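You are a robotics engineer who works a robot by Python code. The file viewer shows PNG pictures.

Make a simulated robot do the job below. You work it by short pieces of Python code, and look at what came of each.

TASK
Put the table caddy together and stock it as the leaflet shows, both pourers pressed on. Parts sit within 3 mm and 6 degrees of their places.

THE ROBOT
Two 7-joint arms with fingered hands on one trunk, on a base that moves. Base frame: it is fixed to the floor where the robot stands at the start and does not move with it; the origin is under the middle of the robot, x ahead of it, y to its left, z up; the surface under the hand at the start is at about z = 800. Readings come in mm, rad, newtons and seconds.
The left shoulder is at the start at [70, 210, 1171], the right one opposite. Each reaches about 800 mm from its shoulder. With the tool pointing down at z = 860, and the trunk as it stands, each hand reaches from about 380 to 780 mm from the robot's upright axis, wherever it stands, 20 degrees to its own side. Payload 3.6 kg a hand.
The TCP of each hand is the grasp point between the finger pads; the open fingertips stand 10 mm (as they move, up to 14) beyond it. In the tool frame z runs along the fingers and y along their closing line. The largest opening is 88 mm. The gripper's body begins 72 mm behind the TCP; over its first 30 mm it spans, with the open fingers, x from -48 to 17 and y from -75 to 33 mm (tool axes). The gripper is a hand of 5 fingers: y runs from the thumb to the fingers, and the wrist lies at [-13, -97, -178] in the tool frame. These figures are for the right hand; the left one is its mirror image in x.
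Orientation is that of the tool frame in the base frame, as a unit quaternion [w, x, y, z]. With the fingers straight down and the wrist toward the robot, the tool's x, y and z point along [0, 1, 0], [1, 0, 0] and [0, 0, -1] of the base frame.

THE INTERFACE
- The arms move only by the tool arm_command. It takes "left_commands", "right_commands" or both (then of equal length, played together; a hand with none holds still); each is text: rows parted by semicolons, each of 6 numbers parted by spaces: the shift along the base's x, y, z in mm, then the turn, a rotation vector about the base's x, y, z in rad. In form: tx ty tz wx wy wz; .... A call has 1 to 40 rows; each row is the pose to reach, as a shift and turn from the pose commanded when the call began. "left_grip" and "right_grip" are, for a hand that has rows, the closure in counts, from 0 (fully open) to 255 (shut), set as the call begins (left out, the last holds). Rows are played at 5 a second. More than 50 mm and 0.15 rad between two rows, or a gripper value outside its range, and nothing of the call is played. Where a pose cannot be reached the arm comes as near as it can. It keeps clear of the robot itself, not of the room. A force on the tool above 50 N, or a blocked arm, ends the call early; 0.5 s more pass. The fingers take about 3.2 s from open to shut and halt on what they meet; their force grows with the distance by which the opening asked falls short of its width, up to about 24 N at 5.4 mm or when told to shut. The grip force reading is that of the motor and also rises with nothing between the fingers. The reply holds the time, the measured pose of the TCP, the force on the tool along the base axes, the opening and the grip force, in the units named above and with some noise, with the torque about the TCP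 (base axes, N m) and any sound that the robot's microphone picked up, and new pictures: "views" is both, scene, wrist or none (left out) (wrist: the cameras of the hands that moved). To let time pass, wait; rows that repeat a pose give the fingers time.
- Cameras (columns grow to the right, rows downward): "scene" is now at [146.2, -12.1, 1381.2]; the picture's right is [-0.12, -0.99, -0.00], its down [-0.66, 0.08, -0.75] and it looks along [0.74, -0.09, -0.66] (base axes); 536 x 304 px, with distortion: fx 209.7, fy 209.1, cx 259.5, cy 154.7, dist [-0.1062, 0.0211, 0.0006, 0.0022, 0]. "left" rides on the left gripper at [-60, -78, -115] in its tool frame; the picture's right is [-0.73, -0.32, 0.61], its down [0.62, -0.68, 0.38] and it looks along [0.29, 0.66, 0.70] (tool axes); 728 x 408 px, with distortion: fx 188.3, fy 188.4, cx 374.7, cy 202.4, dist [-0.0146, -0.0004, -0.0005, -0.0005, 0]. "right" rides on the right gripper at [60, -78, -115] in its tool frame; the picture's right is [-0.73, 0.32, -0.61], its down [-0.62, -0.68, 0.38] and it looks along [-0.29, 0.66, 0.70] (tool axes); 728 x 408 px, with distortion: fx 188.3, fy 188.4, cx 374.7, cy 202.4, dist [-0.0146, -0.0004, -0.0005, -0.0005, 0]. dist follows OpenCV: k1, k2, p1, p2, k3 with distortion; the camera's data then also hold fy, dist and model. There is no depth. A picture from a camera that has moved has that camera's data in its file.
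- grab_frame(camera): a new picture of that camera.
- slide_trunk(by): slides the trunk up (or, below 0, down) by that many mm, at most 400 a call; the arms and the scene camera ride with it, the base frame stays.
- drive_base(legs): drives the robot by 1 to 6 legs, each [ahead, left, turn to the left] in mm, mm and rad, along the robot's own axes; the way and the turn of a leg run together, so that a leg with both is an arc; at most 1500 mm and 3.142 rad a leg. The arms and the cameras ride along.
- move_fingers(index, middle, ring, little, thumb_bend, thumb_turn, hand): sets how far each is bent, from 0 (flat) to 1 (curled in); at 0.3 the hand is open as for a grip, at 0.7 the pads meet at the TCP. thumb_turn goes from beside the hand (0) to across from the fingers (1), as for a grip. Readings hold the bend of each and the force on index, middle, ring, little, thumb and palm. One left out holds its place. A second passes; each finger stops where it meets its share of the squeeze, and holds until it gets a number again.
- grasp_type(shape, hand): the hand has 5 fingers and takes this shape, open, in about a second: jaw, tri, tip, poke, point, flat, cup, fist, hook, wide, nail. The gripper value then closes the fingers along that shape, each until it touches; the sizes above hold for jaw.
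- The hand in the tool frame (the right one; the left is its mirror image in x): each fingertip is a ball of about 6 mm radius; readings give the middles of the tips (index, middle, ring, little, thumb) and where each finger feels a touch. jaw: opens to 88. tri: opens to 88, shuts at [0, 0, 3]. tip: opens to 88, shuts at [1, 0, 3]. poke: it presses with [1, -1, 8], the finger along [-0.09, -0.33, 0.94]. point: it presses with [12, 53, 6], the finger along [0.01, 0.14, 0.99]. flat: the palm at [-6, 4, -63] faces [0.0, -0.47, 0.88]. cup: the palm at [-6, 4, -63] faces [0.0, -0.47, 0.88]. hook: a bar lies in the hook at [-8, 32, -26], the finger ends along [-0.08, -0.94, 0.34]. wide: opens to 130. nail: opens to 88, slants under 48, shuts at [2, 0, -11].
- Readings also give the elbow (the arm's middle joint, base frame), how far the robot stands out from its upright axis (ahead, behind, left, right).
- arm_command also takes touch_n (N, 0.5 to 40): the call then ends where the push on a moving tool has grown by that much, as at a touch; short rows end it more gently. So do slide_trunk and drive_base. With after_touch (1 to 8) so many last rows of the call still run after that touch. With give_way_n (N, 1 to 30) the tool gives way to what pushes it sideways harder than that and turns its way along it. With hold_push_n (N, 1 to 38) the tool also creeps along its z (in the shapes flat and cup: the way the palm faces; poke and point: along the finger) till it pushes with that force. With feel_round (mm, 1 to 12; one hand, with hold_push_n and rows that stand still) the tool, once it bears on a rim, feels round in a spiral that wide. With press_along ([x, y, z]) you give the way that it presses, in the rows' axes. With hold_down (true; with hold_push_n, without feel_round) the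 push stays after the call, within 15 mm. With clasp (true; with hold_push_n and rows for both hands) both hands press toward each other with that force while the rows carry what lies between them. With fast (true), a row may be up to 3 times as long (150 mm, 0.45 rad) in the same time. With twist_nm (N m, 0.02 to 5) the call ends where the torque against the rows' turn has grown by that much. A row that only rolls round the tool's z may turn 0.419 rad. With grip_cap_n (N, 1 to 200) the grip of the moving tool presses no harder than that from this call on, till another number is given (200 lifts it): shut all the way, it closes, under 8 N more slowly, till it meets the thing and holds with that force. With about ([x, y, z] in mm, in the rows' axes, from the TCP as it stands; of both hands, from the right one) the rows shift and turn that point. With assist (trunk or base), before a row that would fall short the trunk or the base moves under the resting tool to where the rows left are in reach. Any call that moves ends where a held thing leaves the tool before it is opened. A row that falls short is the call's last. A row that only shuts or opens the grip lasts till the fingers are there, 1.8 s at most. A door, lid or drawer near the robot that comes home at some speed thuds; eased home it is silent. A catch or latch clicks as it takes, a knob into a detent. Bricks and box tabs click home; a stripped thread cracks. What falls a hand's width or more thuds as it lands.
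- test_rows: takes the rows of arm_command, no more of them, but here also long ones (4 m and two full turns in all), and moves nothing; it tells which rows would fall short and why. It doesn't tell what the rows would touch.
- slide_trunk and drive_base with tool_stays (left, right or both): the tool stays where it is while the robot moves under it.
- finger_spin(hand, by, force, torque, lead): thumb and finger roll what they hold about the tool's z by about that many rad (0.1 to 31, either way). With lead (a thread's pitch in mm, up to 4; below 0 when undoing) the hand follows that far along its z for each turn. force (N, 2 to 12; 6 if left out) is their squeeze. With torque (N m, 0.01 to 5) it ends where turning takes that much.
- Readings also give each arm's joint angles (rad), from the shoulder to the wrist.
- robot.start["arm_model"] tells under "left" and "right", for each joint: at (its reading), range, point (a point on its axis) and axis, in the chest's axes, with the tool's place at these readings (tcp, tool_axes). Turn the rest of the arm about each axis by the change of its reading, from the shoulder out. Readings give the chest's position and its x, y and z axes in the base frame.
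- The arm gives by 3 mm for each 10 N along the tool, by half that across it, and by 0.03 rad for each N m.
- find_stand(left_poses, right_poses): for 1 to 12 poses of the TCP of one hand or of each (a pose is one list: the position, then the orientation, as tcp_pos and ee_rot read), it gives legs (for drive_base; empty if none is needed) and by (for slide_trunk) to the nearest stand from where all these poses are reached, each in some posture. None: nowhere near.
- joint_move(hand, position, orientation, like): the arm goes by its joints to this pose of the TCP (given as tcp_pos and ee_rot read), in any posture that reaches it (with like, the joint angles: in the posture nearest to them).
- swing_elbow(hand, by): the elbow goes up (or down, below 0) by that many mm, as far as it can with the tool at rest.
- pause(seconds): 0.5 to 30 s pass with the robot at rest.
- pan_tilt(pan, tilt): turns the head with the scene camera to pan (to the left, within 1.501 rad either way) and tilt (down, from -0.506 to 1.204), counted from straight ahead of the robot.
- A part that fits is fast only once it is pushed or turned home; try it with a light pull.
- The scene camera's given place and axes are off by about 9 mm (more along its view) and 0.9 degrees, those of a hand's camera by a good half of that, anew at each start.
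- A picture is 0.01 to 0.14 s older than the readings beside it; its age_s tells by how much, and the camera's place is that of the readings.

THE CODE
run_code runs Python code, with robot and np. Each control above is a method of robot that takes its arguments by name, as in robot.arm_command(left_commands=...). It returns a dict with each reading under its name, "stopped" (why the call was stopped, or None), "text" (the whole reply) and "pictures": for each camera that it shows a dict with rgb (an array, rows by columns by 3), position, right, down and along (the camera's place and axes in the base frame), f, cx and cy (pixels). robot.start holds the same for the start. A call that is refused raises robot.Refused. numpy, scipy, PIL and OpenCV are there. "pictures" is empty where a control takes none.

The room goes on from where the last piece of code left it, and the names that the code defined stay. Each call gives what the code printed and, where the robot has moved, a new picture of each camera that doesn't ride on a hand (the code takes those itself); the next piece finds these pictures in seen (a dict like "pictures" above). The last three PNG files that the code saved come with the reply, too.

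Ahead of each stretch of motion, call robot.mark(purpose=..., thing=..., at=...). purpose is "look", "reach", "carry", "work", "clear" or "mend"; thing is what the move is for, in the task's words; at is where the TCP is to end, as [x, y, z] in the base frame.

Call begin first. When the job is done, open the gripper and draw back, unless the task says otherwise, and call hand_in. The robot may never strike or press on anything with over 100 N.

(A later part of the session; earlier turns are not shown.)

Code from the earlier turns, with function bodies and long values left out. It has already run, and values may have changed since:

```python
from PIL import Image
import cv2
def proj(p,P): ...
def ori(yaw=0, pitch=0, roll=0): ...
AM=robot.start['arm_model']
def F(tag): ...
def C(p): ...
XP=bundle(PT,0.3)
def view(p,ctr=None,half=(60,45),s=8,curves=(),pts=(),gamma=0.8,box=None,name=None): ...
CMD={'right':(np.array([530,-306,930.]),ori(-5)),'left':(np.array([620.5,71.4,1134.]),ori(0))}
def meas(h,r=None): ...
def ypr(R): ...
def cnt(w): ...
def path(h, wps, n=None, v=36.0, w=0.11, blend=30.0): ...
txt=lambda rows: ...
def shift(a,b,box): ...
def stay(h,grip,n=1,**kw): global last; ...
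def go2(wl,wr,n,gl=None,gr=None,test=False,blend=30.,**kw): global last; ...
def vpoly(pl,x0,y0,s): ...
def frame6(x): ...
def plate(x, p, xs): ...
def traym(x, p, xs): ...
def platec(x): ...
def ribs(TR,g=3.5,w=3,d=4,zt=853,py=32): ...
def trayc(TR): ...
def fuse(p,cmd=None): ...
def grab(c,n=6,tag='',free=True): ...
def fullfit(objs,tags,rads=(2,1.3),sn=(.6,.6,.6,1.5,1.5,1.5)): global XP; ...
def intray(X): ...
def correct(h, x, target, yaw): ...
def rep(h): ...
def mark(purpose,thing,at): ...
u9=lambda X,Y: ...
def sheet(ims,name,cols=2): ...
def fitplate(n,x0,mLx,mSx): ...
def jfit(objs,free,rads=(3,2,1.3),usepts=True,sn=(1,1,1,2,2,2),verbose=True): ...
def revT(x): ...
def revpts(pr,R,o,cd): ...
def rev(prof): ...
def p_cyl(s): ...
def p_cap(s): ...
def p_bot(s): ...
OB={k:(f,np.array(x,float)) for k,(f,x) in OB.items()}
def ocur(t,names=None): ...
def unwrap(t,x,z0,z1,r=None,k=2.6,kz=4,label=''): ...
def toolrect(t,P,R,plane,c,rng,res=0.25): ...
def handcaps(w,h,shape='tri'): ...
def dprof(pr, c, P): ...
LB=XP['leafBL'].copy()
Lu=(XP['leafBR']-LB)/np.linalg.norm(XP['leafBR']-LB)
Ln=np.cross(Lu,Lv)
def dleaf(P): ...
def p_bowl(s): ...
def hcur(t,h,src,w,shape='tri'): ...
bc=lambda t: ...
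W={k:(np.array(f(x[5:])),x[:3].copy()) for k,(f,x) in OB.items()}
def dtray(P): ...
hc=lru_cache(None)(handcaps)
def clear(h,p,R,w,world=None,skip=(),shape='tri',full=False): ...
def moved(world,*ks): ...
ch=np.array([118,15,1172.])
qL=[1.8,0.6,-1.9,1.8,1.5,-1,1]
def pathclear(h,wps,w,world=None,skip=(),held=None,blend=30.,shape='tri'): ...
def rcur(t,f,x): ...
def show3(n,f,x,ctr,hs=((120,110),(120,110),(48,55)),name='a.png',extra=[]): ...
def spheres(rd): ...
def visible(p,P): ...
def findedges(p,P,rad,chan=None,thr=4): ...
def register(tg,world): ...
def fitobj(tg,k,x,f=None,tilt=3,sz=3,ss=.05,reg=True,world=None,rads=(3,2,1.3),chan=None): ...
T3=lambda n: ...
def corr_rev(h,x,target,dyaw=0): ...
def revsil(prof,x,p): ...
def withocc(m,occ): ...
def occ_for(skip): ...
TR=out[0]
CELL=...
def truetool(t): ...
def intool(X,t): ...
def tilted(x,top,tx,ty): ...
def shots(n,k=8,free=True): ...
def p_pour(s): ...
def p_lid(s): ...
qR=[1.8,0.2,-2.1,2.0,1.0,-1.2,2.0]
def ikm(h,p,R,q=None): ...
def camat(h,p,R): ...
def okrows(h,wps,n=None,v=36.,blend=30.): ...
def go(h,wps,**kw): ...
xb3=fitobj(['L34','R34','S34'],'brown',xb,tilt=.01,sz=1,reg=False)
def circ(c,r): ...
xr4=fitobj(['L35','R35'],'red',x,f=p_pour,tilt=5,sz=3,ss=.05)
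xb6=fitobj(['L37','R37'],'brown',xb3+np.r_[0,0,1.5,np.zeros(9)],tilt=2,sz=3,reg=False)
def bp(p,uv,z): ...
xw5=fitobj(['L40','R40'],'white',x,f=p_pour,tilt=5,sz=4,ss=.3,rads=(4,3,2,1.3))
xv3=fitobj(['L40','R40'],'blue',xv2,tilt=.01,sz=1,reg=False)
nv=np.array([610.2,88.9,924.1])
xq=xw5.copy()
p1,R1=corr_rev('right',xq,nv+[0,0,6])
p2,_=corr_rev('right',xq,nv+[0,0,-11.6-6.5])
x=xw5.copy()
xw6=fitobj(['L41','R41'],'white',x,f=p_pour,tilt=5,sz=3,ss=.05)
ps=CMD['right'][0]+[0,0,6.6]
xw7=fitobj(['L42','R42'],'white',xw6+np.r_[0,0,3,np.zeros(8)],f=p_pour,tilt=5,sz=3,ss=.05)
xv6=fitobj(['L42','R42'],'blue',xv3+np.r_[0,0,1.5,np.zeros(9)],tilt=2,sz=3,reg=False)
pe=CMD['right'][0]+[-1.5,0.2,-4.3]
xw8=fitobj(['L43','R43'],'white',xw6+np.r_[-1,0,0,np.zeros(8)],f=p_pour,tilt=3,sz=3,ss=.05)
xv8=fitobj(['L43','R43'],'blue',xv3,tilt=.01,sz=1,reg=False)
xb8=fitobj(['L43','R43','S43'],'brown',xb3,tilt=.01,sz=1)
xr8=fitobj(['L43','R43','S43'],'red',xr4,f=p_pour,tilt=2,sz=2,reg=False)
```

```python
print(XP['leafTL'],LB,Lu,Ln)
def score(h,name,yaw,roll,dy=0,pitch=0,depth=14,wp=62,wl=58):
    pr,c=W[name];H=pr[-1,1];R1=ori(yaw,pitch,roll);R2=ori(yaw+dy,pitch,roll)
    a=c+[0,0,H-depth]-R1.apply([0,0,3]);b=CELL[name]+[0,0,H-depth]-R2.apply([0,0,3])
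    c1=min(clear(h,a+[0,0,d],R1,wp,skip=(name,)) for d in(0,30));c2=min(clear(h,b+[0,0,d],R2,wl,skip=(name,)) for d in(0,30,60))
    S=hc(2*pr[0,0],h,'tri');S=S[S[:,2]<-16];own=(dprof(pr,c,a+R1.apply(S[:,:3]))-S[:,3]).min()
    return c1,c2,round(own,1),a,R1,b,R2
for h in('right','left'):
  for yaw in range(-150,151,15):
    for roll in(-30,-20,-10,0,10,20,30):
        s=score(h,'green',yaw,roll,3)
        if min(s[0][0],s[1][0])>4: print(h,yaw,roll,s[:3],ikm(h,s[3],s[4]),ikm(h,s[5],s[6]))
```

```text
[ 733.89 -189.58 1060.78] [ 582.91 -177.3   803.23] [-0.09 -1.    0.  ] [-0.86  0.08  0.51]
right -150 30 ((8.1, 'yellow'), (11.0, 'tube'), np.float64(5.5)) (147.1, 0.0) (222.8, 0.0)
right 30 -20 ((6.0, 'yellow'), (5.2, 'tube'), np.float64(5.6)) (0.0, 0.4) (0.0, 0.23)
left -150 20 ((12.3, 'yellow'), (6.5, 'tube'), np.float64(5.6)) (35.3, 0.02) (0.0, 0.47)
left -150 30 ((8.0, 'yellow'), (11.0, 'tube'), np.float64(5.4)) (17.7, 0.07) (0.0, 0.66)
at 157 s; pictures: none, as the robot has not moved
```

```python
def table(h,name,yaws,rolls,dy=0,**kw):
    print(h,name,'rolls',rolls)
    for yaw in yaws:
        print('%4d'%yaw,' | '.join('%5.1f%s %5.1f%s'%(s[0][0],s[0][1][0],s[1][0],s[1][1][0]) for s in[score(h,name,yaw,r,dy,**kw) for r in rolls]))
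table('right','green',range(-30,91,10),(-35,-30,-25,-20,-15,-10,0),3,wp=60,wl=56)
table('right','green',range(-30,91,10),(-35,-30,-25,-20,-15,-10,0),3,wp=60,wl=56,pitch=5)
table('left','green',range(-160,91,10),(-30,-20,-10,0,10,20,30),3,wp=60,wl=56)
```

```text
right green rolls (-35, -30, -25, -20, -15, -10, 0)
 -30 -10.2t -13.3t | -21.1t -13.2t | -28.9t -12.9t | -31.9t -12.4t | -30.8t -11.6t | -26.5t -10.5t | -10.0t  -7.4t
 -20 -33.3t  -9.5t | -41.9t  -9.5t | -42.3t  -9.6t | -38.0t  -9.6t | -30.2t  -9.7t | -20.0t  -9.8t |  -5.1t  -9.2t
 -10 -56.8t  -8.0t | -54.5t  -8.1t | -46.0t  -8.2t | -35.1t  -8.3t | -22.2t  -8.0t | -17.0t  -7.4t | -12.9t  -7.6t
   0 -61.8t  -7.0t | -53.2t  -7.3t | -39.0t  -7.5t | -31.5t  -7.8t | -32.2t  -7.9t | -26.6t  -8.3t |  -8.0t  -8.7t
  10 -49.9t  -3.4t | -37.8t  -4.1t | -36.3t  -4.7t | -31.4t  -5.4t | -23.7t  -5.9t | -14.6t  -6.5t |   0.1l  -8.9t
  20 -26.5t   2.1t | -16.5t   1.2t | -12.6t   0.4t |  -8.6t  -0.5t |  -2.5t  -1.3t |   5.0t  -2.1t |  -3.8l  -5.8t
  30  -3.8t   6.4t |   1.8y   6.1t |   4.1y   5.9t |   5.9y   5.7t |   7.7y   4.8t |   8.9l   2.0t |  -8.4l  -1.2t
  40  -5.9y  11.6t |  -4.1y  11.3t |  -2.1y  11.0t |  -0.2y   8.1t |   1.1y   3.7t |   2.5y  -0.4t | -12.6l  -6.5t
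  50  -9.2y  17.3t |  -8.5y  15.0t |  -7.7y  11.1t |  -6.4y   7.4t |  -5.0y   3.7t |  -3.6y  -1.5t | -15.9l -10.4t
  60 -12.8y  17.3t | -11.6y  16.1t | -10.4y  11.8t |  -9.9y   7.6t |  -9.4y   3.6t |  -8.9y  -0.7t | -17.6l -12.0t
  70 -12.6y  17.3t | -12.4y  17.8t | -12.3y  13.3t | -12.2y   8.9t | -12.0y   4.7t | -11.8y   0.7t | -27.1l -10.1t
  80  -9.6y  17.3t |  -9.8y  17.8t |  -9.9y  15.6t | -10.1y  11.3t | -10.3y   7.2t | -16.3l   3.3t | -36.6l  -8.0t
  90  -8.7y  17.3t |  -8.7y  17.8t |  -8.8y  18.4t |  -9.1y  14.5t | -16.3l  10.7t | -25.6l   6.3t | -45.9l  -8.0t
right green rolls (-35, -30, -25, -20, -15, -10, 0)
 -30 -16.1t -11.4t | -29.1t -11.1t | -41.6t -10.7t | -47.6t -10.1t | -46.7t  -9.2t | -41.7t  -8.1t | -21.0t  -5.2t
 -20 -39.9t  -8.7t | -52.7t  -8.5t | -56.8t  -8.4t | -52.3t  -8.2t | -43.2t  -8.0t | -30.9t  -7.8t | -15.6t  -7.2t
 -10 -63.5t  -6.4t | -63.5t  -6.2t | -56.8t  -6.1t | -44.1t  -6.2t | -29.4t  -6.3t | -26.3t  -6.4t | -21.3t  -6.5t
   0 -63.9t  -5.8t | -53.9t  -6.1t | -40.9t  -6.4t | -37.9t  -6.6t | -39.3t  -6.8t | -30.6t  -7.0t |  -9.8t  -7.2t
  10 -40.0t  -2.5t | -30.2t  -3.2t | -29.2t  -3.8t | -25.4t  -4.4t | -19.2t  -5.0t | -11.0t  -5.6t |  -0.9l  -6.5t
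  20 -16.6t   2.6t |  -8.8t   1.9t |  -5.9t   1.0t |  -1.6t   0.1t |   3.9t  -0.7t |  11.0t  -1.5t |  -5.2l  -3.9t
  30   1.5y   6.6t |   3.8y   6.3t |   5.6y   6.1t |   7.5y   5.8t |   9.0y   5.1t |   6.3l   4.2t | -10.7l   0.5t
  40  -3.5y  11.7t |  -1.6y  11.4t |  -0.3y  11.1t |   1.2y  10.9t |   2.6y   8.6t |   0.8l   4.8t | -15.9l  -0.9t
  50  -8.0y  17.4t |  -6.6y  17.1t |  -5.2y  13.6t |  -4.2y  10.1t |  -3.6y   6.8t |  -5.2l   2.4t | -19.8l  -5.7t
  60 -10.5y  18.6t | -10.2y  17.5t |  -9.8y  13.3t |  -9.1y   9.2t |  -8.2y   5.4t | -11.6l   1.3t | -23.0l  -9.3t
  70 -11.9y  18.6t | -11.8y  18.2t | -11.1y  13.8t | -10.2y   9.4t | -10.1l   5.2t | -16.7l   1.2t | -27.5l  -9.9t
  80  -9.1y  18.6t |  -9.2y  18.7t |  -9.3y  15.0t |  -9.8l  10.6t | -15.5l   6.5t | -18.5l   2.5t | -38.8l  -8.3t
  90  -5.0y  18.6t |  -5.1y  18.7t | -10.7l  16.9t | -15.9l  12.8t | -20.2l   8.9t | -29.5l   5.3t | -49.8l  -8.3t
left green rolls (-30, -20, -10, 0, 10, 20, 30)
-160 -52.5l -16.8t | -27.4l -36.9t | -10.0l -57.7t |  -0.3l -49.2t |  10.5l -26.1t |  17.8y  -3.1t |  13.0y   6.1t
-150 -28.9l -26.0t | -16.2l -43.9t |  -8.2l -55.0t |   0.6l -38.3t |  10.3l -15.8t |  12.3y   6.5t |   8.0y  11.4t
-140 -17.6l -37.2t | -11.9l -44.7t |  -5.0l -44.8t |   2.7l -27.5t |   9.8y  -5.8t |   6.8y  12.7t |   3.3y  17.1t
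-130 -10.7l -33.2t |  -6.1l -38.7t |  -0.5l -33.7t |   4.6l -17.1t |   4.0y   0.6t |   1.5y  17.3t |  -1.1y  17.8t
-120  -3.6l -37.4t |  -1.8l -36.5t |   0.2l -27.1t |   0.7y -11.8t |  -0.4y   4.3t |  -2.4y  18.0t |  -4.6y  17.8t
-110  -2.5y -30.9t |  -2.6y -36.2t |  -2.8y -23.3t |  -3.6y  -8.8t |  -4.4y   6.1t | -10.1t  16.3t | -17.9t  17.8t
-100  -4.9y -33.4t |  -5.3y -32.5t |  -5.6y -21.0t |  -5.9y  -7.7t | -15.7t   5.4t | -32.7t  13.1t | -39.0t  17.8t
 -90  -6.3y -35.1t |  -6.2y -31.0t |  -5.9y -20.7t |  -8.6t  -8.6t | -26.6t   2.0t | -30.1t  10.2t | -53.9t  17.8t
 -80  -5.8y -32.4t |  -4.3y -30.8t |  -3.4y -21.7t | -12.7t -11.2t | -15.9t   0.2t | -35.5t   8.2t | -54.1t  17.0t
 -70  -3.8y -24.5t |  -1.5y -23.0t |  -1.2t -19.4t |  -4.3t -11.8t | -20.6t  -1.2t | -37.9t   7.4t | -40.7t  15.5t
 -60   0.3y -17.0t |   2.9y -15.4t |   3.6t -13.1t | -10.7t  -8.9t | -26.7t  -1.2t | -31.2t   7.7t | -19.8t  14.6t
 -50   5.0y -13.6t |   7.6t  -8.8t |  -5.5t  -7.0t | -21.1t  -4.5t | -25.9t   0.6t | -17.8t   8.3t |  -2.1l   9.1t
 -40   6.2y -14.3t |  -3.6t -11.3t | -21.0t  -7.5t | -26.0t  -3.0t | -18.4t   1.2t |  -0.7t   3.0t |  -2.4l   4.2t
 -30  -2.7t -13.2t | -24.4t -12.4t | -32.0t -10.5t | -24.2t  -7.4t |  -6.2t  -4.2t |   5.9l  -2.7t |  -2.8l  -1.2t
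 -20 -26.3t  -9.5t | -42.7t  -9.6t | -35.8t  -9.8t | -16.2t  -9.2t |   8.8t  -7.5t |   7.4l  -6.7t |  -4.0l  -5.7t
 -10 -50.1t  -8.1t | -52.6t  -8.3t | -30.9t  -7.4t |  -3.8t  -7.6t |  19.4l  -8.3t |   5.0l  -7.9t |  -9.0l  -7.7t
   0 -67.5t  -7.3t | -49.1t  -7.8t | -19.1t  -8.3t |  11.1t  -8.7t |  15.9l  -8.3t |   0.4l  -8.1t | -14.0l  -8.7t
  10 -55.6t  -4.1t | -32.9t  -5.4t |  -3.2t  -6.5t |  15.6y  -8.9t |  11.5l -10.6t |  -4.7l -11.1t | -18.7l -10.9t
  20 -32.2t   1.2t | -12.5t  -0.5t |   7.7y  -2.1t |  14.1y  -5.8t |   6.5l  -9.6t | -10.6l -12.4t | -22.8l -14.2t
  30 -10.0t   6.1t |   1.6y   5.7t |   7.8y   3.9t |  12.4y  -0.6t |  -0.3l  -5.4t | -17.8l  -9.8t | -35.1l -13.5t
  40  -4.1y  11.3t |  -0.2y  10.8t |   2.5y  10.5t |   1.1l   5.9t | -18.2l  -0.3t | -37.7l  -7.2t | -56.8l -12.8t
  50  -8.5y  17.1t |  -6.4y  16.5t |  -3.6y  16.2t | -14.8l  12.2t | -36.1l   3.0t | -57.4l  -6.1t | -78.0l -13.8t
  60 -11.6y  17.8t |  -9.9y  18.9t |  -8.9y  20.1t | -30.6l  16.7t | -53.5l   5.9t | -76.1l  -4.8t | -94.7l -14.2t
  70 -12.4y  17.8t | -12.2y  18.9t | -22.2l  20.1t | -45.8l  19.9t | -69.7l   7.8t | -76.6l  -4.0t | -80.6l -14.4t
  80  -9.8y  17.8t | -12.6l  18.9t | -35.8l  20.1t | -58.4l  21.3t | -60.1l   8.1t | -61.7l  -4.9t | -82.7l -16.7t
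  90  -8.7y  17.8t | -25.4l  18.9t | -48.5l  20.1t | -47.4l  20.8t | -45.6l   6.4t | -68.7l  -7.7t | -77.5l -20.4t
at 157 s; pictures: none, as the robot has not moved
```

```python
alltags=[]
for n in range(0,44):
    for c in 'LRS':
        try: F(c+str(n));alltags.append(c+str(n))
        except Exception: pass
xy=OB['yellow'][1]
for t in alltags:
    if t[0]=='S':continue
    d=C(t)['position']-xy[:3];az=(np.degrees(np.arctan2(d[1],d[0]))-180-TR[2]+180)%360-180
    uv=proj(C(t),xy[:3]+[0,0,45])[0]
    print(t,int(az),int(np.linalg.norm(d)),uv.astype(int),end=' ; ')
```

```text
L0 -9 525 [458 167] ; R0 28 590 [273 128] ; L1 -23 475 [502 196] ; R1 35 525 [242 157] ; L2 -22 475 [501 195] ; R2 36 385 [236  50] ; L3 -22 476 [501 196] ; R3 34 334 [258 -23] ; R4 35 335 [257 -26] ; L5 -59 505 [433  94] ; R5 -36 345 [423 215] ; L6 -59 506 [433  94] ; R6 -35 311 [454 200] ; L7 -59 505 [433  94] ; R7 53 529 [ 100 -204] ; R8 53 529 [ 100 -204] ; L9 -59 506 [433  93] ; R9 -14 277 [388 490] ; L10 -59 506 [434  93] ; R10 -15 270 [445 499] ; L11 -59 506 [434  93] ; R11 -15 256 [464 516] ; L12 -59 506 [434  93] ; R12 -16 227 [531 566] ; L13 -59 505 [433  94] ; R13 57 498 [  69 -169] ; L14 -59 506 [433  93] ; R14 6 281 [407 374] ; L15 -59 506 [433  93] ; R15 11 266 [408 393] ; L16 -59 505 [433  93] ; R16 11 265 [409 394] ; L17 -59 506 [433  93] ; R17 11 253 [423 402] ; L18 -59 506 [433  93] ; R18 11 226 [471 413] ; L19 -70 414 [539 117] ; R19 29 393 [393 176] ; L20 -70 413 [541 117] ; L21 0 443 [419 230] ; R21 29 392 [393 176] ; L22 0 390 [406 220] ; R22 29 394 [393 176] ; L23 -75 313 [361 185] ; R23 29 393 [393 176] ; L24 -75 314 [361 186] ; L25 -75 319 [364 187] ; L26 -4 331 [462 168] ; R26 29 393 [393 176] ; L27 -3 281 [447 143] ; R27 29 393 [393 176] ; L28 -63 299 [492  97] ; R28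 29 393 [393 176] ; L29 -34 378 [421 150] ; R29 29 393 [393 176] ; L30 -32 332 [410 129] ; R30 29 393 [393 176] ; L31 -69 434 [352 124] ; R31 33 396 [381 -61] ; R32 33 398 [380 -62] ; L33 -69 433 [352 124] ; R33 15 354 [354  92] ; L34 -69 435 [352 124] ; R34 -37 361 [381 254] ; L35 -69 435 [353 124] ; R35 -37 341 [392 252] ; L36 -69 434 [352 124] ; R36 -37 340 [391 252] ; L37 -69 434 [353 124] ; R37 -37 343 [389 252] ; L38 -69 433 [352 125] ; R38 46 450 [291 -73] ; R39 46 451 [291 -72] ; L40 -69 434 [352 124] ; R40 -42 381 [424 314] ; L41 -69 435 [352 125] ; R41 -42 363 [439 314] ; L42 -69 435 [353 124] ; R42 -42 367 [436 314] ; L43 -69 435 [352 124] ; R43 -41 365 [438 313] ;
at 157 s; pictures: none, as the robot has not moved
```

```python
sheet([view(C(t),xy[:3]+[0,0,45],(40,40),6,gamma=.8) for t in('L23','L25','L28','L19','L38','R2','R1','R18')],'a.png',4)
Image.fromarray(np.vstack([unwrap(t,xy,5,75,kz=2.5) for t in('L23','L25','L28','L38','R2')])).save('b.png')
def leafimg(t,k=4.5,u=(0,400),v=(0,305)):
    p=C(t);Lv=np.cross(Ln,Lu);Lv*=np.sign(Lv[2])
    U,V=np.meshgrid(np.arange(u[0],u[1],1/k),np.arange(v[1],v[0],-1/k));G=LB+U[...,None]*Lu+V[...,None]*Lv
    uv=proj(p,G.reshape(-1,3)).reshape(*U.shape,2).astype(np.float32)
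    return np.clip(255*(np.clip(cv2.remap(p['rgb'].astype(np.float32),uv[...,0],uv[...,1],cv2.INTER_CUBIC),0,255)/255)**.8,0,255).astype(np.uint8)
Image.fromarray(np.vstack([leafimg(t,v=(0,140)) for t in('R3','R31','R38')])).save('c.png')
```

```text
at 157 s; pictures: a.png, b.png, c.png
```

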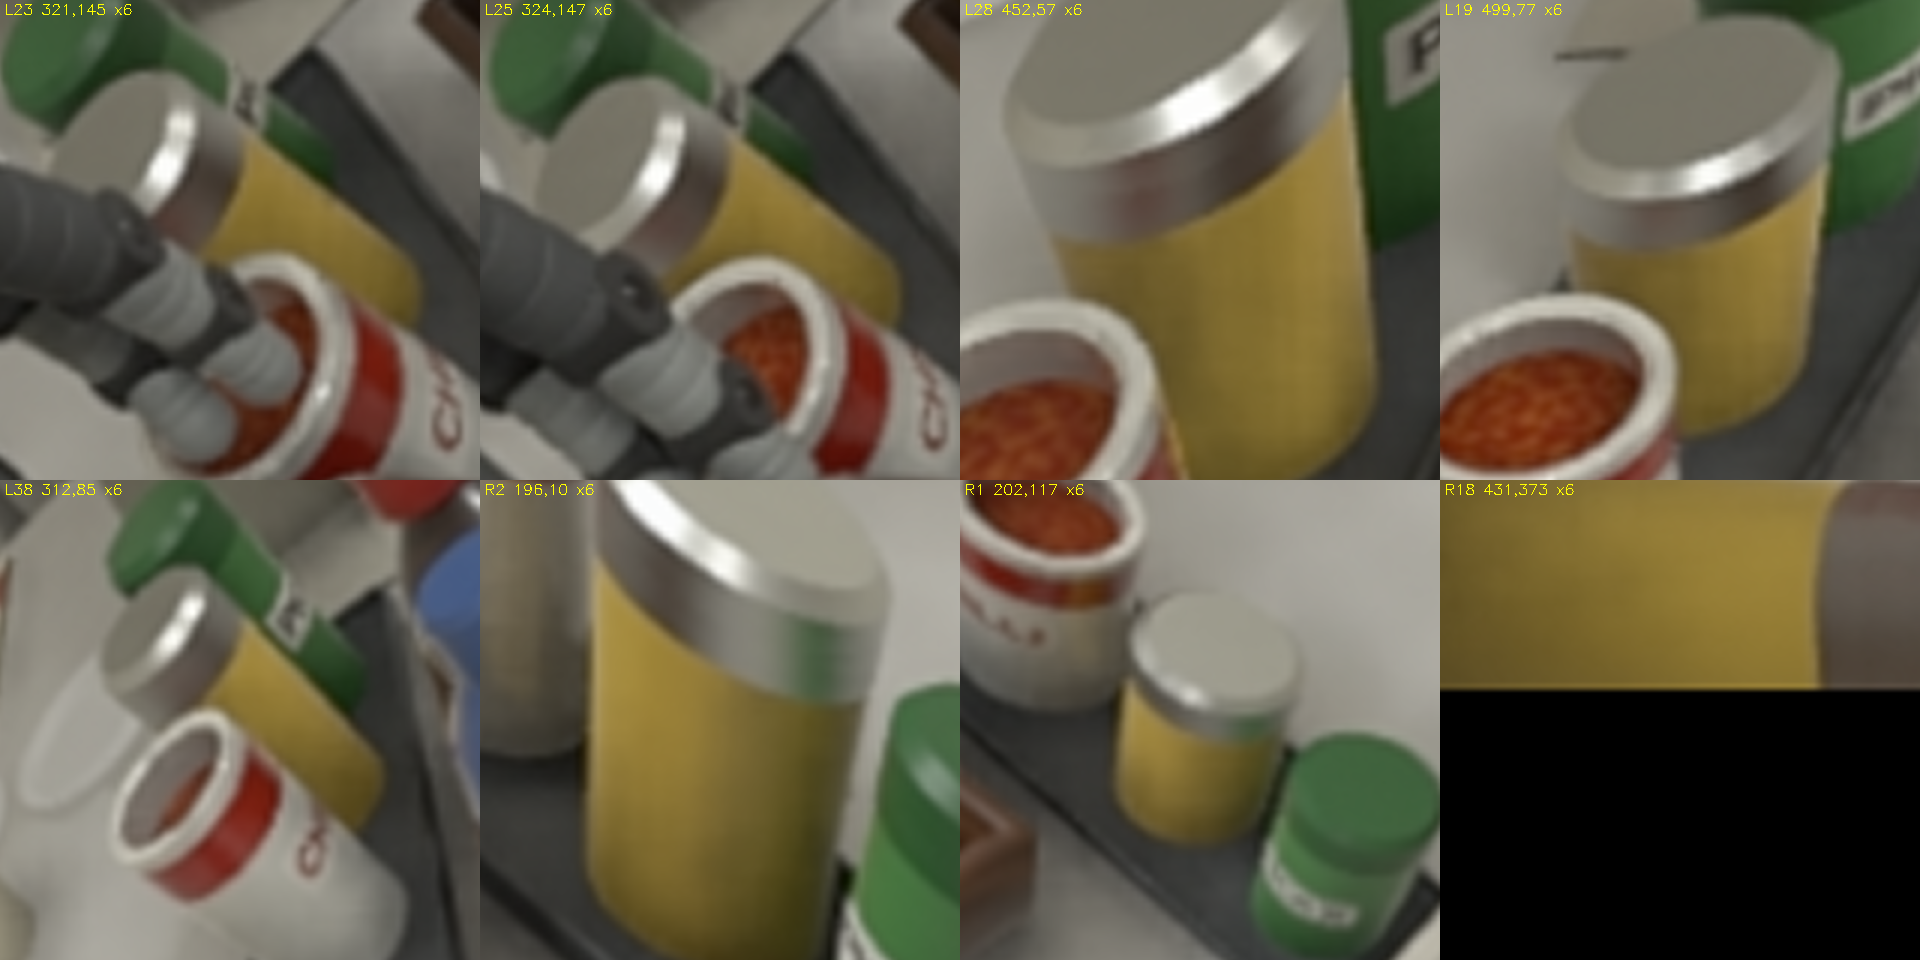

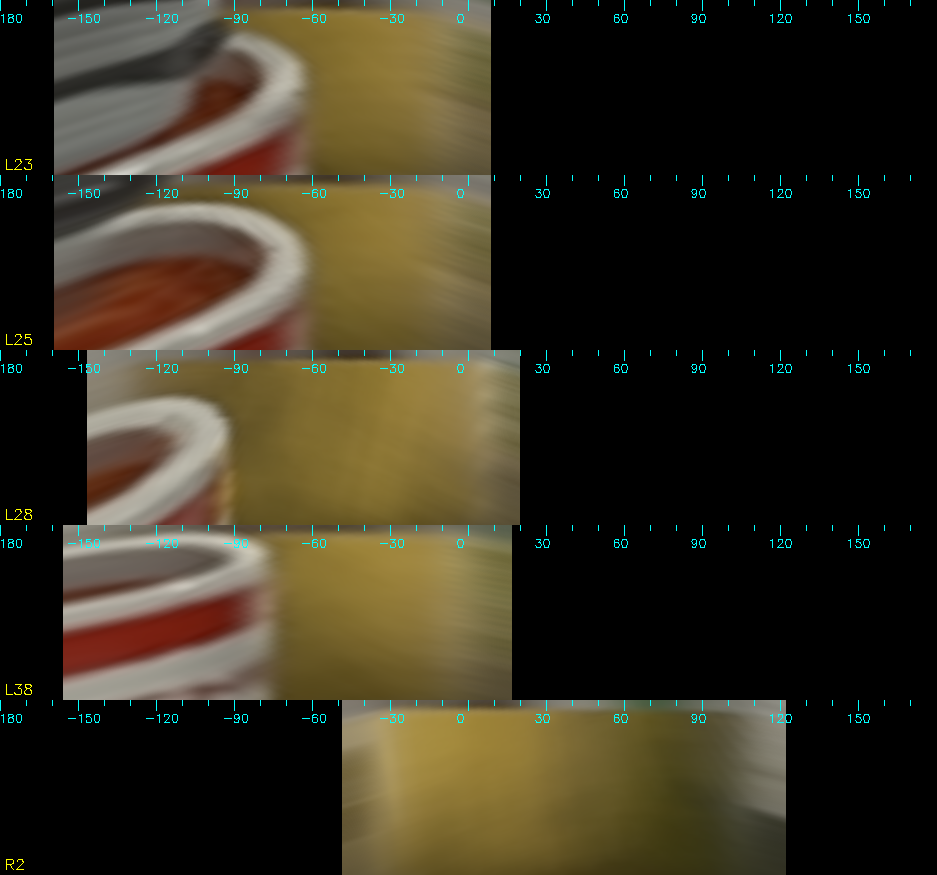

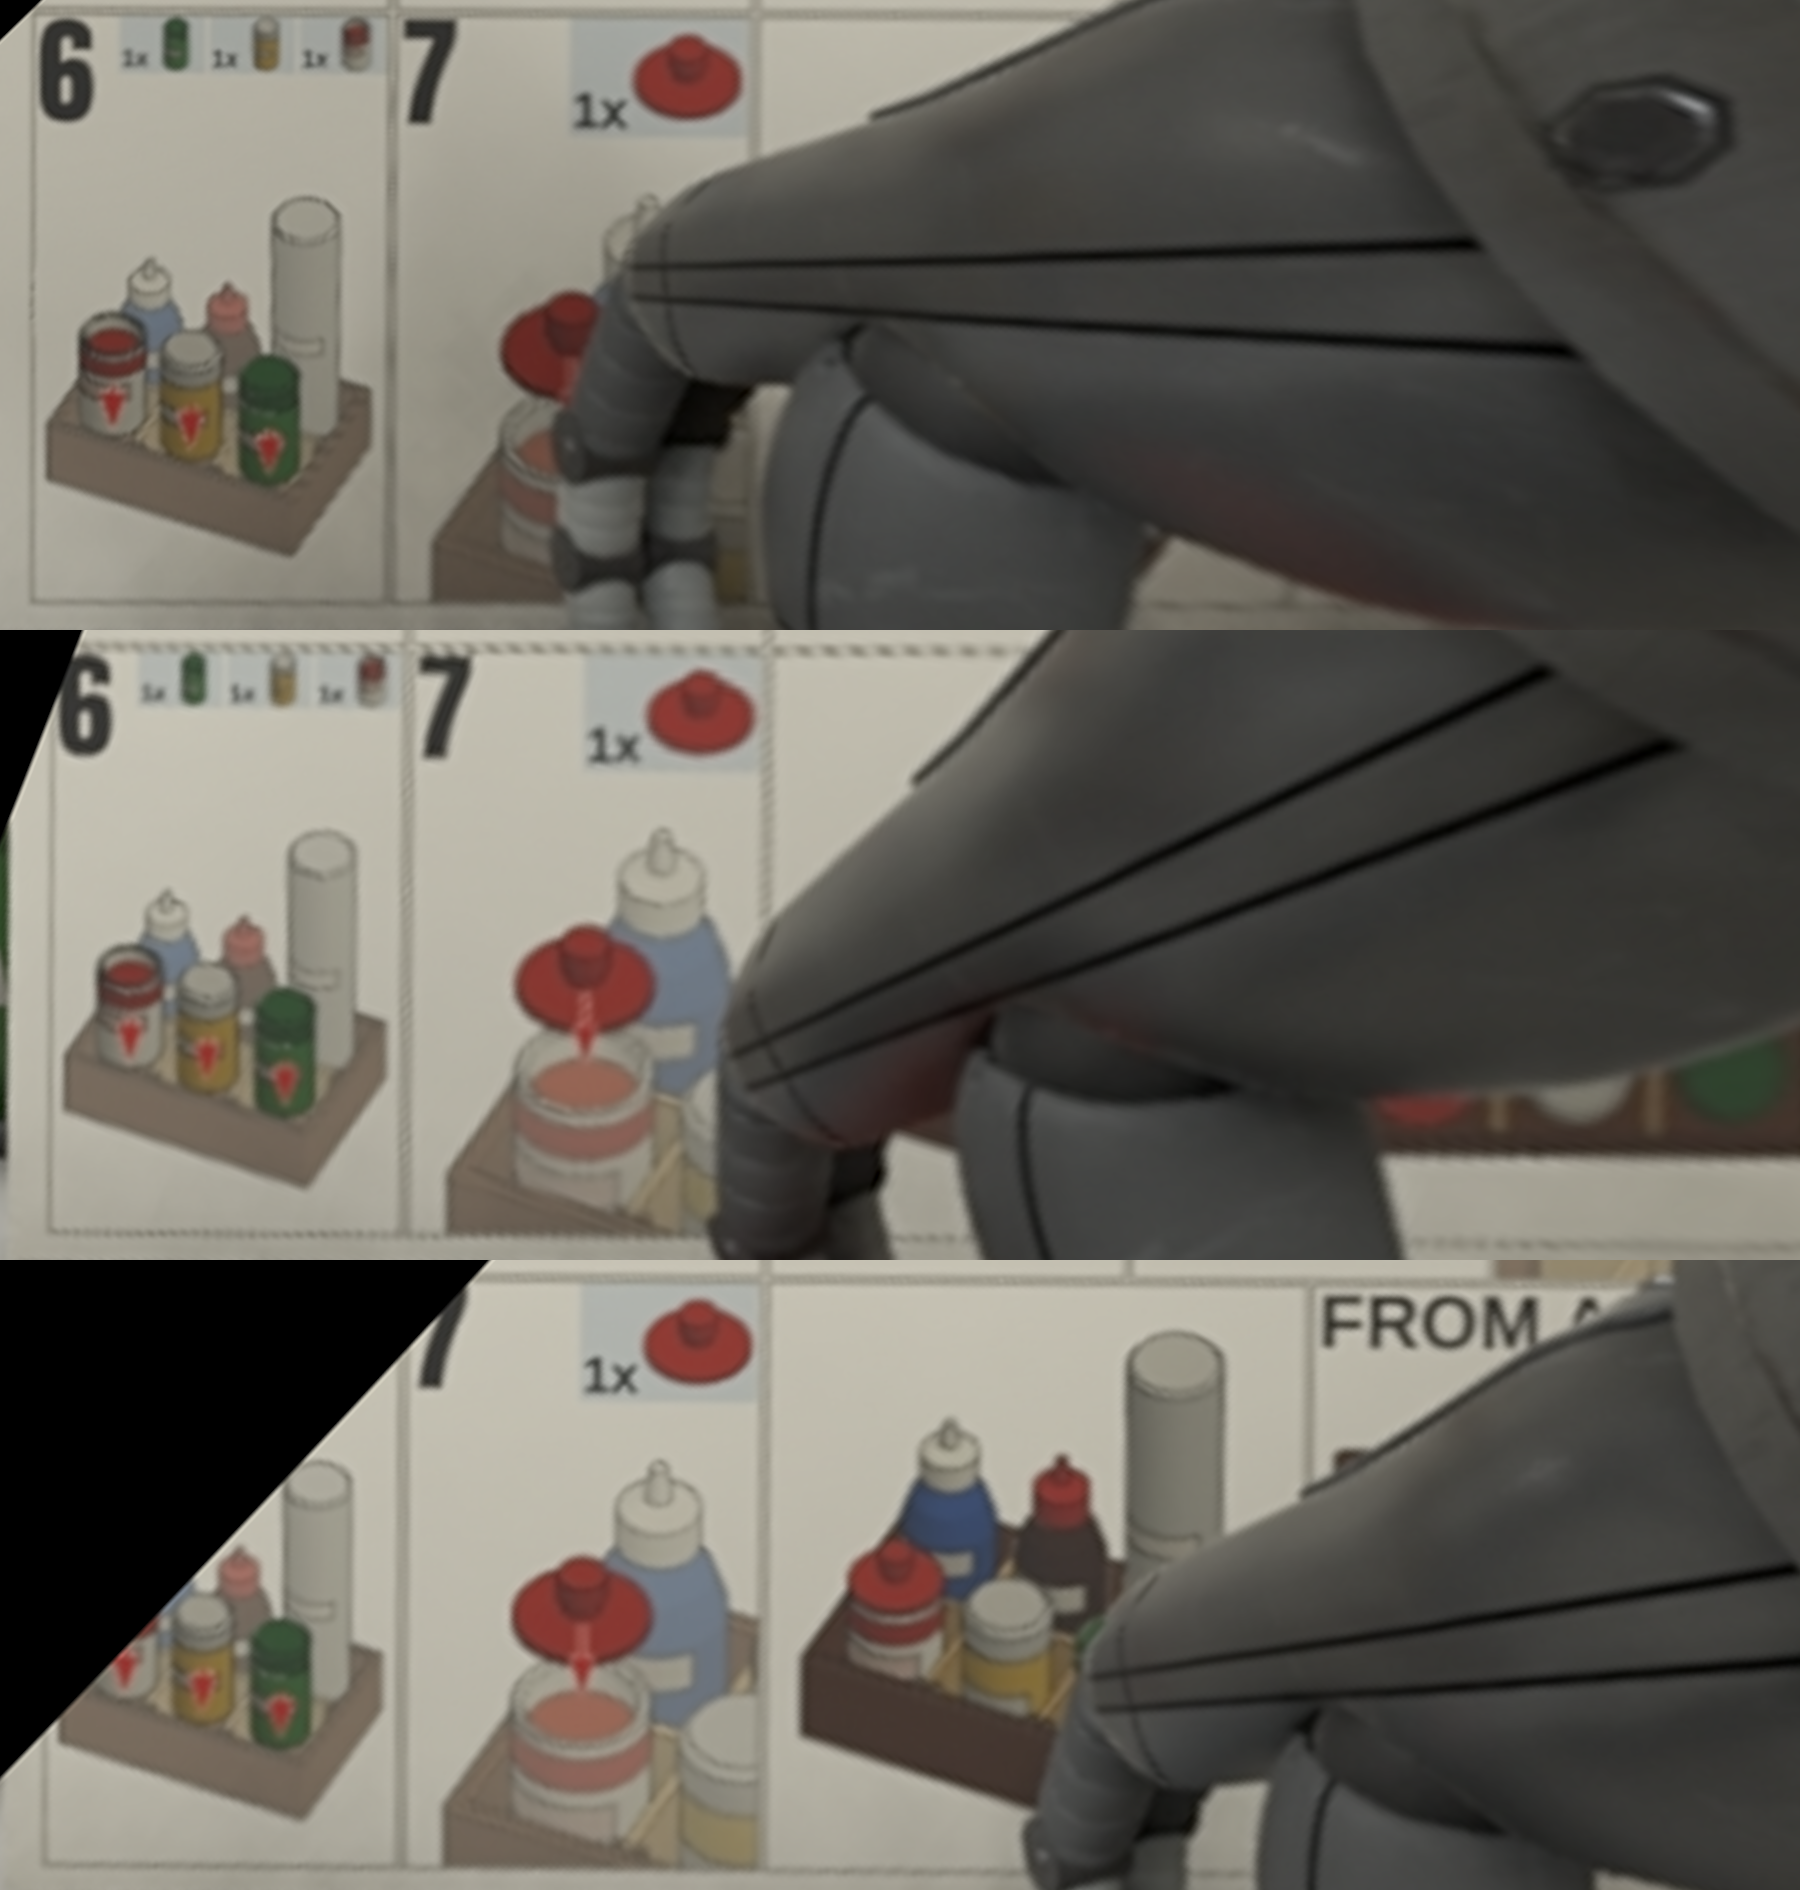

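```python
print(AM['right']['range'],ch,qR,qL)
def pose(c,H,yaw,roll,pitch=0,depth=14):
    R=ori(yaw,pitch,roll);return np.array(c)+[0,0,H-depth]-R.apply([0,0,3]),R
WA=moved(W,'green');WC=moved(W,'green','chilli')
rolls=(-20,-10,0,10,20)
for h,yaws in(('right',range(-60,91,10)),('left',range(-150,61,10))):
    print(h,'pick yellow, green gone / both gone')
    for yaw in yaws:
        print('%4d'%yaw,' | '.join('%5.1f%s %5.1f%s'%(a[0],a[1][:2],b[0],b[1][:2]) for a,b in[(clear(h,*pose(W['yellow'][1],91,yaw,r),60,WA,('yellow',)),clear(h,*pose(W['yellow'][1],91,yaw,r),60,WC,('yellow',))) for r in rolls]),ikm(h,*pose(W['yellow'][1],91,yaw,0)))
```

```text
[[-1.15192, 2.96706], [-0.40143, 2.56563], [-2.56563, 2.56563], [0.03491, 2.51327], [-2.86234, 2.86234], [-1.41372, 1.41372], [-3.00197, 3.00197]] [ 118.   15. 1172.] [1.8, 0.2, -2.1, 2.0, 1.0, -1.2, 2.0] [1.8, 0.6, -1.9, 1.8, 1.5, -1, 1]
right pick yellow, green gone / both gone
 -60  10.4ch  40.5tu |  11.8ch  13.8tu | -14.5tu -14.5tu | -43.0tu -43.0tu | -63.6tu -63.6tu (0.0, 0.13)
 -50  16.0ch  26.6tu |  -0.9tu  -0.9tu | -28.5tu -28.5tu | -51.9tu -51.9tu | -57.4tu -57.4tu (0.0, 0.19)
 -40  10.9tu  10.9tu | -15.9tu -15.9tu | -39.5tu -39.5tu | -50.4tu -50.4tu | -40.2tu -40.2tu (0.0, 0.23)
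 -30  -5.7tu  -5.7tu | -29.9tu -29.9tu | -44.6tu -44.6tu | -41.9tu -41.9tu | -21.3tu -21.3tu (0.0, 0.29)
 -20 -22.6tu -22.6tu | -40.4tu -40.4tu | -41.9tu -41.9tu | -27.0tu -27.0tu | -14.4tu -14.4tu (0.0, 0.31)
 -10 -38.9tu -38.9tu | -45.1tu -45.1tu | -33.1tu -33.1tu | -12.3tu -12.3tu | -21.1tu -21.1tu (0.0, 0.4)
   0 -51.1tu -51.1tu | -41.9tu -41.9tu | -20.2tu -20.2tu | -25.6tu -25.6tu | -16.7tu -16.7tu (0.0, 0.45)
  10 -53.5tu -53.5tu | -32.5tu -32.5tu | -30.1tu -30.1tu | -26.9tu -26.9tu |  -4.9tu  -4.9tu (0.0, 0.49)
  20 -46.7tu -46.7tu | -29.5tu -29.5tu | -37.0tu -37.0tu | -14.6tu -14.6tu |   4.1le   4.1le (0.0, 0.53)
  30 -32.0tu -32.0tu | -29.7tu -29.7tu | -19.5tu -19.5tu |   1.2tu   1.2tu |  -8.9le  -8.9le (0.0, 0.51)
  40 -15.2tu -15.2tu | -12.4tu -12.4tu |  -1.0tu  -1.0tu |   4.2le   4.2le | -22.3le -22.3le (0.0, 0.52)
  50   1.3ch   1.5tu |   3.3ch   6.6tu |   5.3ch  17.1tu |  -8.2le  -8.2le | -36.3le -36.3le (0.0, 0.42)
  60  -1.3ch  17.3tu |   0.5ch  25.6tu |   1.9ch   6.4le | -21.2le -21.2le | -50.5le -50.5le (0.0, 0.38)
  70  -1.5ch  31.2tu |   0.2ch  18.0le |  -6.1le  -6.1le | -34.8le -34.8le | -53.2le -53.2le (0.0, 0.3)
  80  -1.4ch  24.0le |   0.2ch   5.3le | -19.2le -19.2le | -40.9le -40.9le | -43.4le -43.4le (0.0, 0.3)
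  90   0.3ch  10.4le |  -8.1le  -8.1le | -29.8le -29.8le | -33.1le -33.1le | -30.4le -30.4le (0.0, 0.3)
left pick yellow, green gone / both gone
-150  23.5ch  38.8tr |  23.4ch  37.9tr |  23.2ch  37.1tr |  21.9ch  36.4tr |  20.0ch  36.0tr (66.1, 0.0)
-140  17.2ch  42.4tr |  17.1ch  41.5tr |  16.9ch  40.7tr |  15.8ch  40.1tr |  14.3ch  39.3tu (52.1, 0.0)
-130  11.3ch  47.0tr |  11.1ch  46.1tr |  11.0ch  45.4tr |  10.2ch  44.9tr |   8.9ch  40.9tu (38.0, 0.0)
-120   6.0ch  52.3tr |   5.9ch  51.4tr |   5.8ch  50.8tr |   5.6ch  50.4tr |   4.6ch  41.6tu (24.7, 0.02)
-110   2.0ch  57.9tr |   2.0ch  57.1tr |   1.9ch  53.5tu |   1.8ch  45.8re |   1.7ch  24.0re (11.1, 0.1)
-100  -0.1ch  62.2le |  -0.1ch  51.1tu |  -0.1ch  36.4tu |  -0.2ch  27.3tu |  -0.2ch  11.2re (0.0, 0.23)
 -90   0.1ch  55.5tu |   0.2ch  35.3tu |   0.2ch  18.7tu |   0.3ch   8.3tu |   0.3ch   3.0tu (0.0, 0.39)
 -80   2.6ch  40.9tu |   2.7ch  19.1tu |   0.6tu   0.6tu | -10.7tu -10.7tu | -13.7tu -13.7tu (0.0, 0.46)
 -70   5.7ch  25.9tu |   2.7tu   2.7tu | -17.8tu -17.8tu | -28.4tu -28.4tu | -30.5tu -30.5tu (0.0, 0.51)
 -60  10.4ch  10.8tu | -13.2tu -13.2tu | -35.6tu -35.6tu | -30.7tu -30.7tu | -45.6tu -45.6tu (0.0, 0.53)
 -50  -3.7tu  -3.7tu | -26.2tu -26.2tu | -31.8tu -31.8tu | -31.4tu -31.4tu | -53.2tu -53.2tu (0.0, 0.54)
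 -40 -15.9tu -15.9tu | -26.5tu -26.5tu | -19.0tu -19.0tu | -41.3tu -41.3tu | -51.1tu -51.1tu (0.0, 0.52)
 -30 -21.2tu -21.2tu | -13.7tu -13.7tu | -32.1tu -32.1tu | -45.1tu -45.1tu | -40.3tu -40.3tu (0.0, 0.5)
 -20 -15.3tu -15.3tu | -25.5tu -25.5tu | -41.4tu -41.4tu | -41.1tu -41.1tu | -24.2tu -24.2tu (0.0, 0.47)
 -10 -19.6tu -19.6tu | -40.7tu -40.7tu | -44.7tu -44.7tu | -31.0tu -31.0tu |  -7.2tu  -7.2tu (0.0, 0.41)
   0 -38.5tu -38.5tu | -50.4tu -50.4tu | -40.2tu -40.2tu | -17.2tu -17.2tu |   9.5tu   9.5tu (0.0, 0.35)
  10 -56.1tu -56.1tu | -52.3tu -52.3tu | -29.7tu -29.7tu |  -2.3tu  -2.3tu |  19.9le  19.9le (0.0, 0.27)
  20 -63.7tu -63.7tu | -44.3tu -44.3tu | -15.8tu -15.8tu |  12.5tu  12.5tu |   1.1le   1.1le (0.0, 0.19)
  30 -53.1tu -53.1tu | -29.1tu -29.1tu |  -1.2tu  -1.2tu |  -1.2le  -1.2le | -18.7le -18.7le (0.0, 0.1)
  40 -34.5tu -34.5tu | -12.7tu -12.7tu |   1.5le   1.5le | -19.1le -19.1le | -38.6le -38.6le (0.0, 0.01)
  50 -17.0tu -17.0tu |   3.1tu   3.1tu | -12.2le -12.2le | -24.9le -24.9le | -35.4le -35.4le (8.1, 0.0)
  60  -1.3ch  -1.0tu |   0.5ch   1.3le | -10.9le -10.9le | -19.6le -19.6le | -27.3le -27.3le (26.1, 0.0)
at 157 s; pictures: none, as the robot has not moved
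```

```python
for h,yaws in(('right',range(0,241,10)),('left',range(-240,-20,10))):
    print(h,'place yellow, alone / green in')
    for yaw in yaws:
        print('%4d'%yaw,' | '.join('%5.1f%s %5.1f%s'%(a[0],a[1][:2],b[0],b[1][:2]) for a,b in[(clear(h,*pose(CELL['yellow'],91,yaw,r),56,W,('yellow',)),clear(h,*pose(CELL['yellow'],91,yaw,r),56,WA,('yellow',))) for r in rolls]),[ikm(h,*pose(CELL['yellow'],91,yaw,r)) for r in(-15,0,15)])
```

```text
right place yellow, alone / green in
   0  -3.8br  -3.8br |  -4.1br  -4.1br |  -4.3br  -4.3br |  -4.5br  -4.5br |  -4.7br  -4.7br [(0.0, 0.23), (0.0, 0.28), (0.0, 0.3)]
  10  -2.1br  -2.1br |  -3.2br  -3.2br |  -4.2br  -4.2br |  -5.2br  -5.2br |  -6.0br  -6.0br [(0.0, 0.24), (0.0, 0.3), (0.0, 0.35)]
  20   2.1br   2.1br |   0.4br   0.4br |  -1.2br  -1.2br |  -2.6br  -2.6br |  -4.6br  -4.6br [(0.0, 0.27), (0.0, 0.36), (0.0, 0.37)]
  30   6.1br   6.1br |   5.5br   5.5br |   4.0br   4.0br |   1.9br   1.9br |  -4.2tu  -4.2tu [(0.0, 0.3), (0.0, 0.35), (0.0, 0.38)]
  40  10.8br  10.8br |  10.3br  10.3br |  10.1br  10.1br |   5.5re   5.5re |  -5.1tu  -5.1tu [(0.0, 0.3), (0.0, 0.32), (0.0, 0.34)]
  50  16.3br  12.3gr |  12.3re  12.1gr |   5.9re   5.9re |   0.4re   0.4re |  -8.8tu  -8.8tu [(0.0, 0.3), (0.0, 0.34), (0.0, 0.33)]
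  60  18.7re   7.1gr |  11.1re   7.0gr |   2.9re   2.9re |  -6.1tu  -6.1tu | -22.6tu -22.6tu [(0.0, 0.3), (0.0, 0.3), (0.0, 0.5)]
  70  18.9tr   2.9gr |  11.6re   2.4gr |   2.9re   1.6gr | -19.0tu -19.0tu | -37.4tu -37.4tu [(0.0, 0.3), (0.0, 0.3), (0.0, 0.47)]
  80  18.9tr  -0.2gr |  13.7re  -0.6gr |  -9.3tu  -9.3tu | -33.3tu -33.3tu | -52.7tu -52.7tu [(0.0, 0.3), (0.0, 0.38), (0.0, 0.5)]
  90  18.9tr  -1.7gr |   3.8tu  -1.6gr | -23.0tu -23.0tu | -48.6tu -48.6tu | -67.0tu -67.0tu [(0.0, 0.3), (0.0, 0.38), (0.0, 0.52)]
 100  16.3tu  -1.3gr |  -9.5tu  -9.5tu | -36.9tu -36.9tu | -59.4tu -59.4tu | -53.4tu -53.4tu [(0.0, 0.34), (0.0, 0.41), (0.0, 0.48)]
 110   3.3tu   0.6gr | -23.6tu -23.6tu | -49.3tu -49.3tu | -56.8tu -56.8tu | -38.4tu -38.4tu [(0.0, 0.3), (0.0, 0.43), (0.0, 0.43)]
 120 -11.2tu -11.2tu | -37.6tu -37.6tu | -52.4tu -52.4tu | -48.1tu -48.1tu | -22.7tu -22.7tu [(0.0, 0.3), (0.0, 0.3), (0.0, 0.3)]
 130 -26.4tu -26.4tu | -49.6tu -49.6tu | -51.6tu -51.6tu | -33.2tu -33.2tu | -24.8tu -24.8tu [(0.0, 0.3), (0.0, 0.3), (0.0, 0.22)]
 140 -42.0tu -42.0tu | -52.4tu -52.4tu | -42.6tu -42.6tu | -18.2tu -18.2tu | -38.1tu -38.1tu [(0.0, 0.3), (0.0, 0.3), (0.0, 0.12)]
 150 -55.1tu -55.1tu | -51.6tu -51.6tu | -29.5tu -29.5tu | -32.8tu -32.8tu | -31.2tu -31.2tu [(0.0, 0.3), (0.0, 0.3), (0.0, 0.03)]
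 160 -59.5tu -59.5tu | -42.3tu -42.3tu | -29.4tu -29.4tu | -38.0tu -38.0tu | -16.3tu -16.3tu [(0.0, 0.3), (0.0, 0.22), (0.3, 0.0)]
 170 -54.0tu -54.0tu | -31.9tu -31.9tu | -28.8tu -28.8tu | -22.5tu -22.5tu |  -1.2tu  -1.2tu [(0.0, 0.3), (0.0, 0.13), (8.8, 0.0)]
 180 -38.9tu -38.9tu | -18.0tu -18.0tu | -18.8tu -18.8tu |  -6.7tu  -6.7tu |   0.0br   0.0br [(156.4, 0.0), (203.4, 0.0), (14.4, 0.0)]
 190 -23.5tu -23.5tu |  -5.6tu  -5.6tu |  -3.8tu  -3.8tu |   2.1br   2.1br |   2.2br   2.2br [(122.2, 0.0), (174.2, 0.0), (236.4, 0.0)]
 200  -8.8tu  -8.8tu |   5.4br   5.4br |   5.7br   5.7br |   5.9br   5.9br |   6.0br   6.0br [(88.1, 0.0), (146.5, 0.0), (208.0, 0.0)]
 210   3.5re   3.5re |   9.5re   9.5re |  10.7br  10.7br |  10.8br  10.8br |  11.0br  11.0br [(57.3, 0.0), (118.0, 0.0), (178.4, 0.0)]
 220   4.9re   3.5gr |  13.3re   6.9gr |  16.3br   9.7gr |  16.4br  11.6gr |  16.6br  11.9gr [(31.6, 0.0), (88.8, 0.0), (148.0, 0.0)]
 230   7.8re  -1.8gr |  17.5re   0.6gr |  21.3tr   3.2gr |  20.1tr   4.9gr |  18.9tr   6.8gr [(16.2, 0.0), (59.4, 0.0), (117.7, 0.0)]
 240  11.7re  -6.3gr |  20.1tr  -3.8gr |  21.3tr  -2.5gr |  20.1tr  -1.0gr |  18.9tr   0.6gr [(18.2, 0.0), (30.4, 0.0), (89.3, 0.0)]
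left place yellow, alone / green in
-240 -38.1tu -38.1tu | -21.6tu -21.6tu | -39.2tu -39.2tu | -52.4tu -52.4tu | -46.4tu -46.4tu [(90.2, 0.0), (30.1, 0.0), (12.2, 0.0)]
-230 -29.1tu -29.1tu | -28.8tu -28.8tu | -49.5tu -49.5tu | -51.2tu -51.2tu | -31.0tu -31.0tu [(116.7, 0.0), (57.2, 0.0), (10.7, 0.0)]
-220 -18.1tu -18.1tu | -44.0tu -44.0tu | -52.4tu -52.4tu | -41.3tu -41.3tu | -15.5tu -15.5tu [(145.5, 0.0), (85.7, 0.0), (26.9, 0.0)]
-210 -33.9tu -33.9tu | -55.5tu -55.5tu | -51.1tu -51.1tu | -27.7tu -27.7tu |  -0.8tu  -0.8tu [(174.8, 0.0), (114.1, 0.0), (53.0, 0.0)]
-200 -49.1tu -49.1tu | -59.5tu -59.5tu | -40.7tu -40.7tu | -13.6tu -13.6tu |   0.8br   0.8br [(203.5, 0.0), (142.0, 0.0), (80.4, 0.0)]
-190 -63.5tu -63.5tu | -52.9tu -52.9tu | -27.0tu -27.0tu |  -0.0br  -0.0br |  -0.1br  -0.1br [(11.7, 0.0), (0.0, 0.0), (0.0, 0.07)]
-180 -57.3tu -57.3tu | -37.7tu -37.7tu | -13.2tu -13.2tu |  -0.0br  -0.0br |   0.0br   0.0br [(8.6, 0.0), (0.0, 0.05), (0.0, 0.16)]
-170 -41.8tu -41.8tu | -23.0tu -23.0tu |  -0.2tu  -0.2tu |   2.1br   2.1br |   2.2br   2.2br [(2.8, 0.0), (0.0, 0.12), (0.0, 0.26)]
-160 -26.8tu -26.8tu |  -9.7tu  -9.7tu |   5.7br   5.7br |   5.9br   5.9br |   6.0br   6.0br [(0.1, 0.0), (0.0, 0.2), (0.0, 0.3)]
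-150 -12.2tu -12.2tu |   2.8tu   2.8tu |  10.7br  10.7br |  10.8br  10.8br |  11.0br  11.0br [(0.0, 0.05), (0.0, 0.29), (0.0, 0.34)]
-140  -5.9tu  -5.9tu |   6.2tu   6.2tu |  16.3br   9.7gr |  16.4br  11.6gr |  16.6br  11.9gr [(0.0, 0.13), (0.0, 0.3), (0.0, 0.44)]
-130  -4.2tu  -4.2tu |   6.2tu   0.6gr |  17.7re   3.2gr |  20.1tr   4.9gr |  18.9tr   6.8gr [(0.0, 0.22), (0.0, 0.31), (0.0, 0.53)]
-120  -5.3re  -6.3gr |   5.0tu  -3.8gr |  14.7re  -2.5gr |  20.1tr  -1.0gr |  18.9tr   0.6gr [(0.0, 0.3), (0.0, 0.42), (0.0, 0.61)]
-110  -9.9re  -9.9re |   4.1re  -6.9gr |  13.0re  -6.2gr |  20.1tr  -5.3gr |  18.9tr  -4.2gr [(0.0, 0.3), (0.0, 0.5), (0.0, 0.57)]
-100 -10.5re -10.5re |   3.3re  -6.8gr |  10.7re  -6.8gr |  17.6re  -6.8gr |  18.9tr  -6.2gr [(0.0, 0.43), (0.0, 0.59), (0.0, 0.5)]
 -90 -10.4re -10.4re |  -2.2re  -6.5gr |   6.2re  -6.3gr |  13.9re  -6.1gr |  18.9tr  -5.7gr [(0.0, 0.53), (0.0, 0.62), (0.0, 0.44)]
 -80 -16.5re -16.5re |  -6.6re  -6.6re |   3.0re  -6.8gr |  11.7re  -7.3gr |  18.9tr  -7.6gr [(0.0, 0.61), (0.0, 0.55), (0.0, 0.39)]
 -70 -11.5re -11.5re |  -5.4re  -5.4re |   2.8re  -3.9gr |  11.1re  -5.0gr |  18.7re  -7.0gr [(0.0, 0.66), (0.0, 0.49), (0.0, 0.35)]
 -60  -4.8re  -4.8re |  -0.1re  -0.1re |   5.6re   1.3gr |  12.2re  -1.1gr |  16.4br  -3.5gr [(0.0, 0.58), (0.0, 0.43), (0.0, 0.33)]
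 -50   0.6re   0.6re |   5.2re   5.2re |  10.2br   7.6gr |  10.4br   4.8gr |  10.9br   1.8gr [(0.0, 0.5), (0.0, 0.39), (0.0, 0.32)]
 -40  -1.2br  -1.2br |   2.0br   2.0br |   4.1br   4.1br |   5.6br   5.6br |   6.1br   6.1br [(0.0, 0.43), (0.0, 0.36), (0.0, 0.3)]
 -30  -4.6br  -4.6br |  -2.6br  -2.6br |  -1.1br  -1.1br |   0.5br   0.5br |   2.1br   2.1br [(0.0, 0.37), (0.0, 0.34), (0.0, 0.29)]
at 157 s; pictures: none, as the robot has not moved
```

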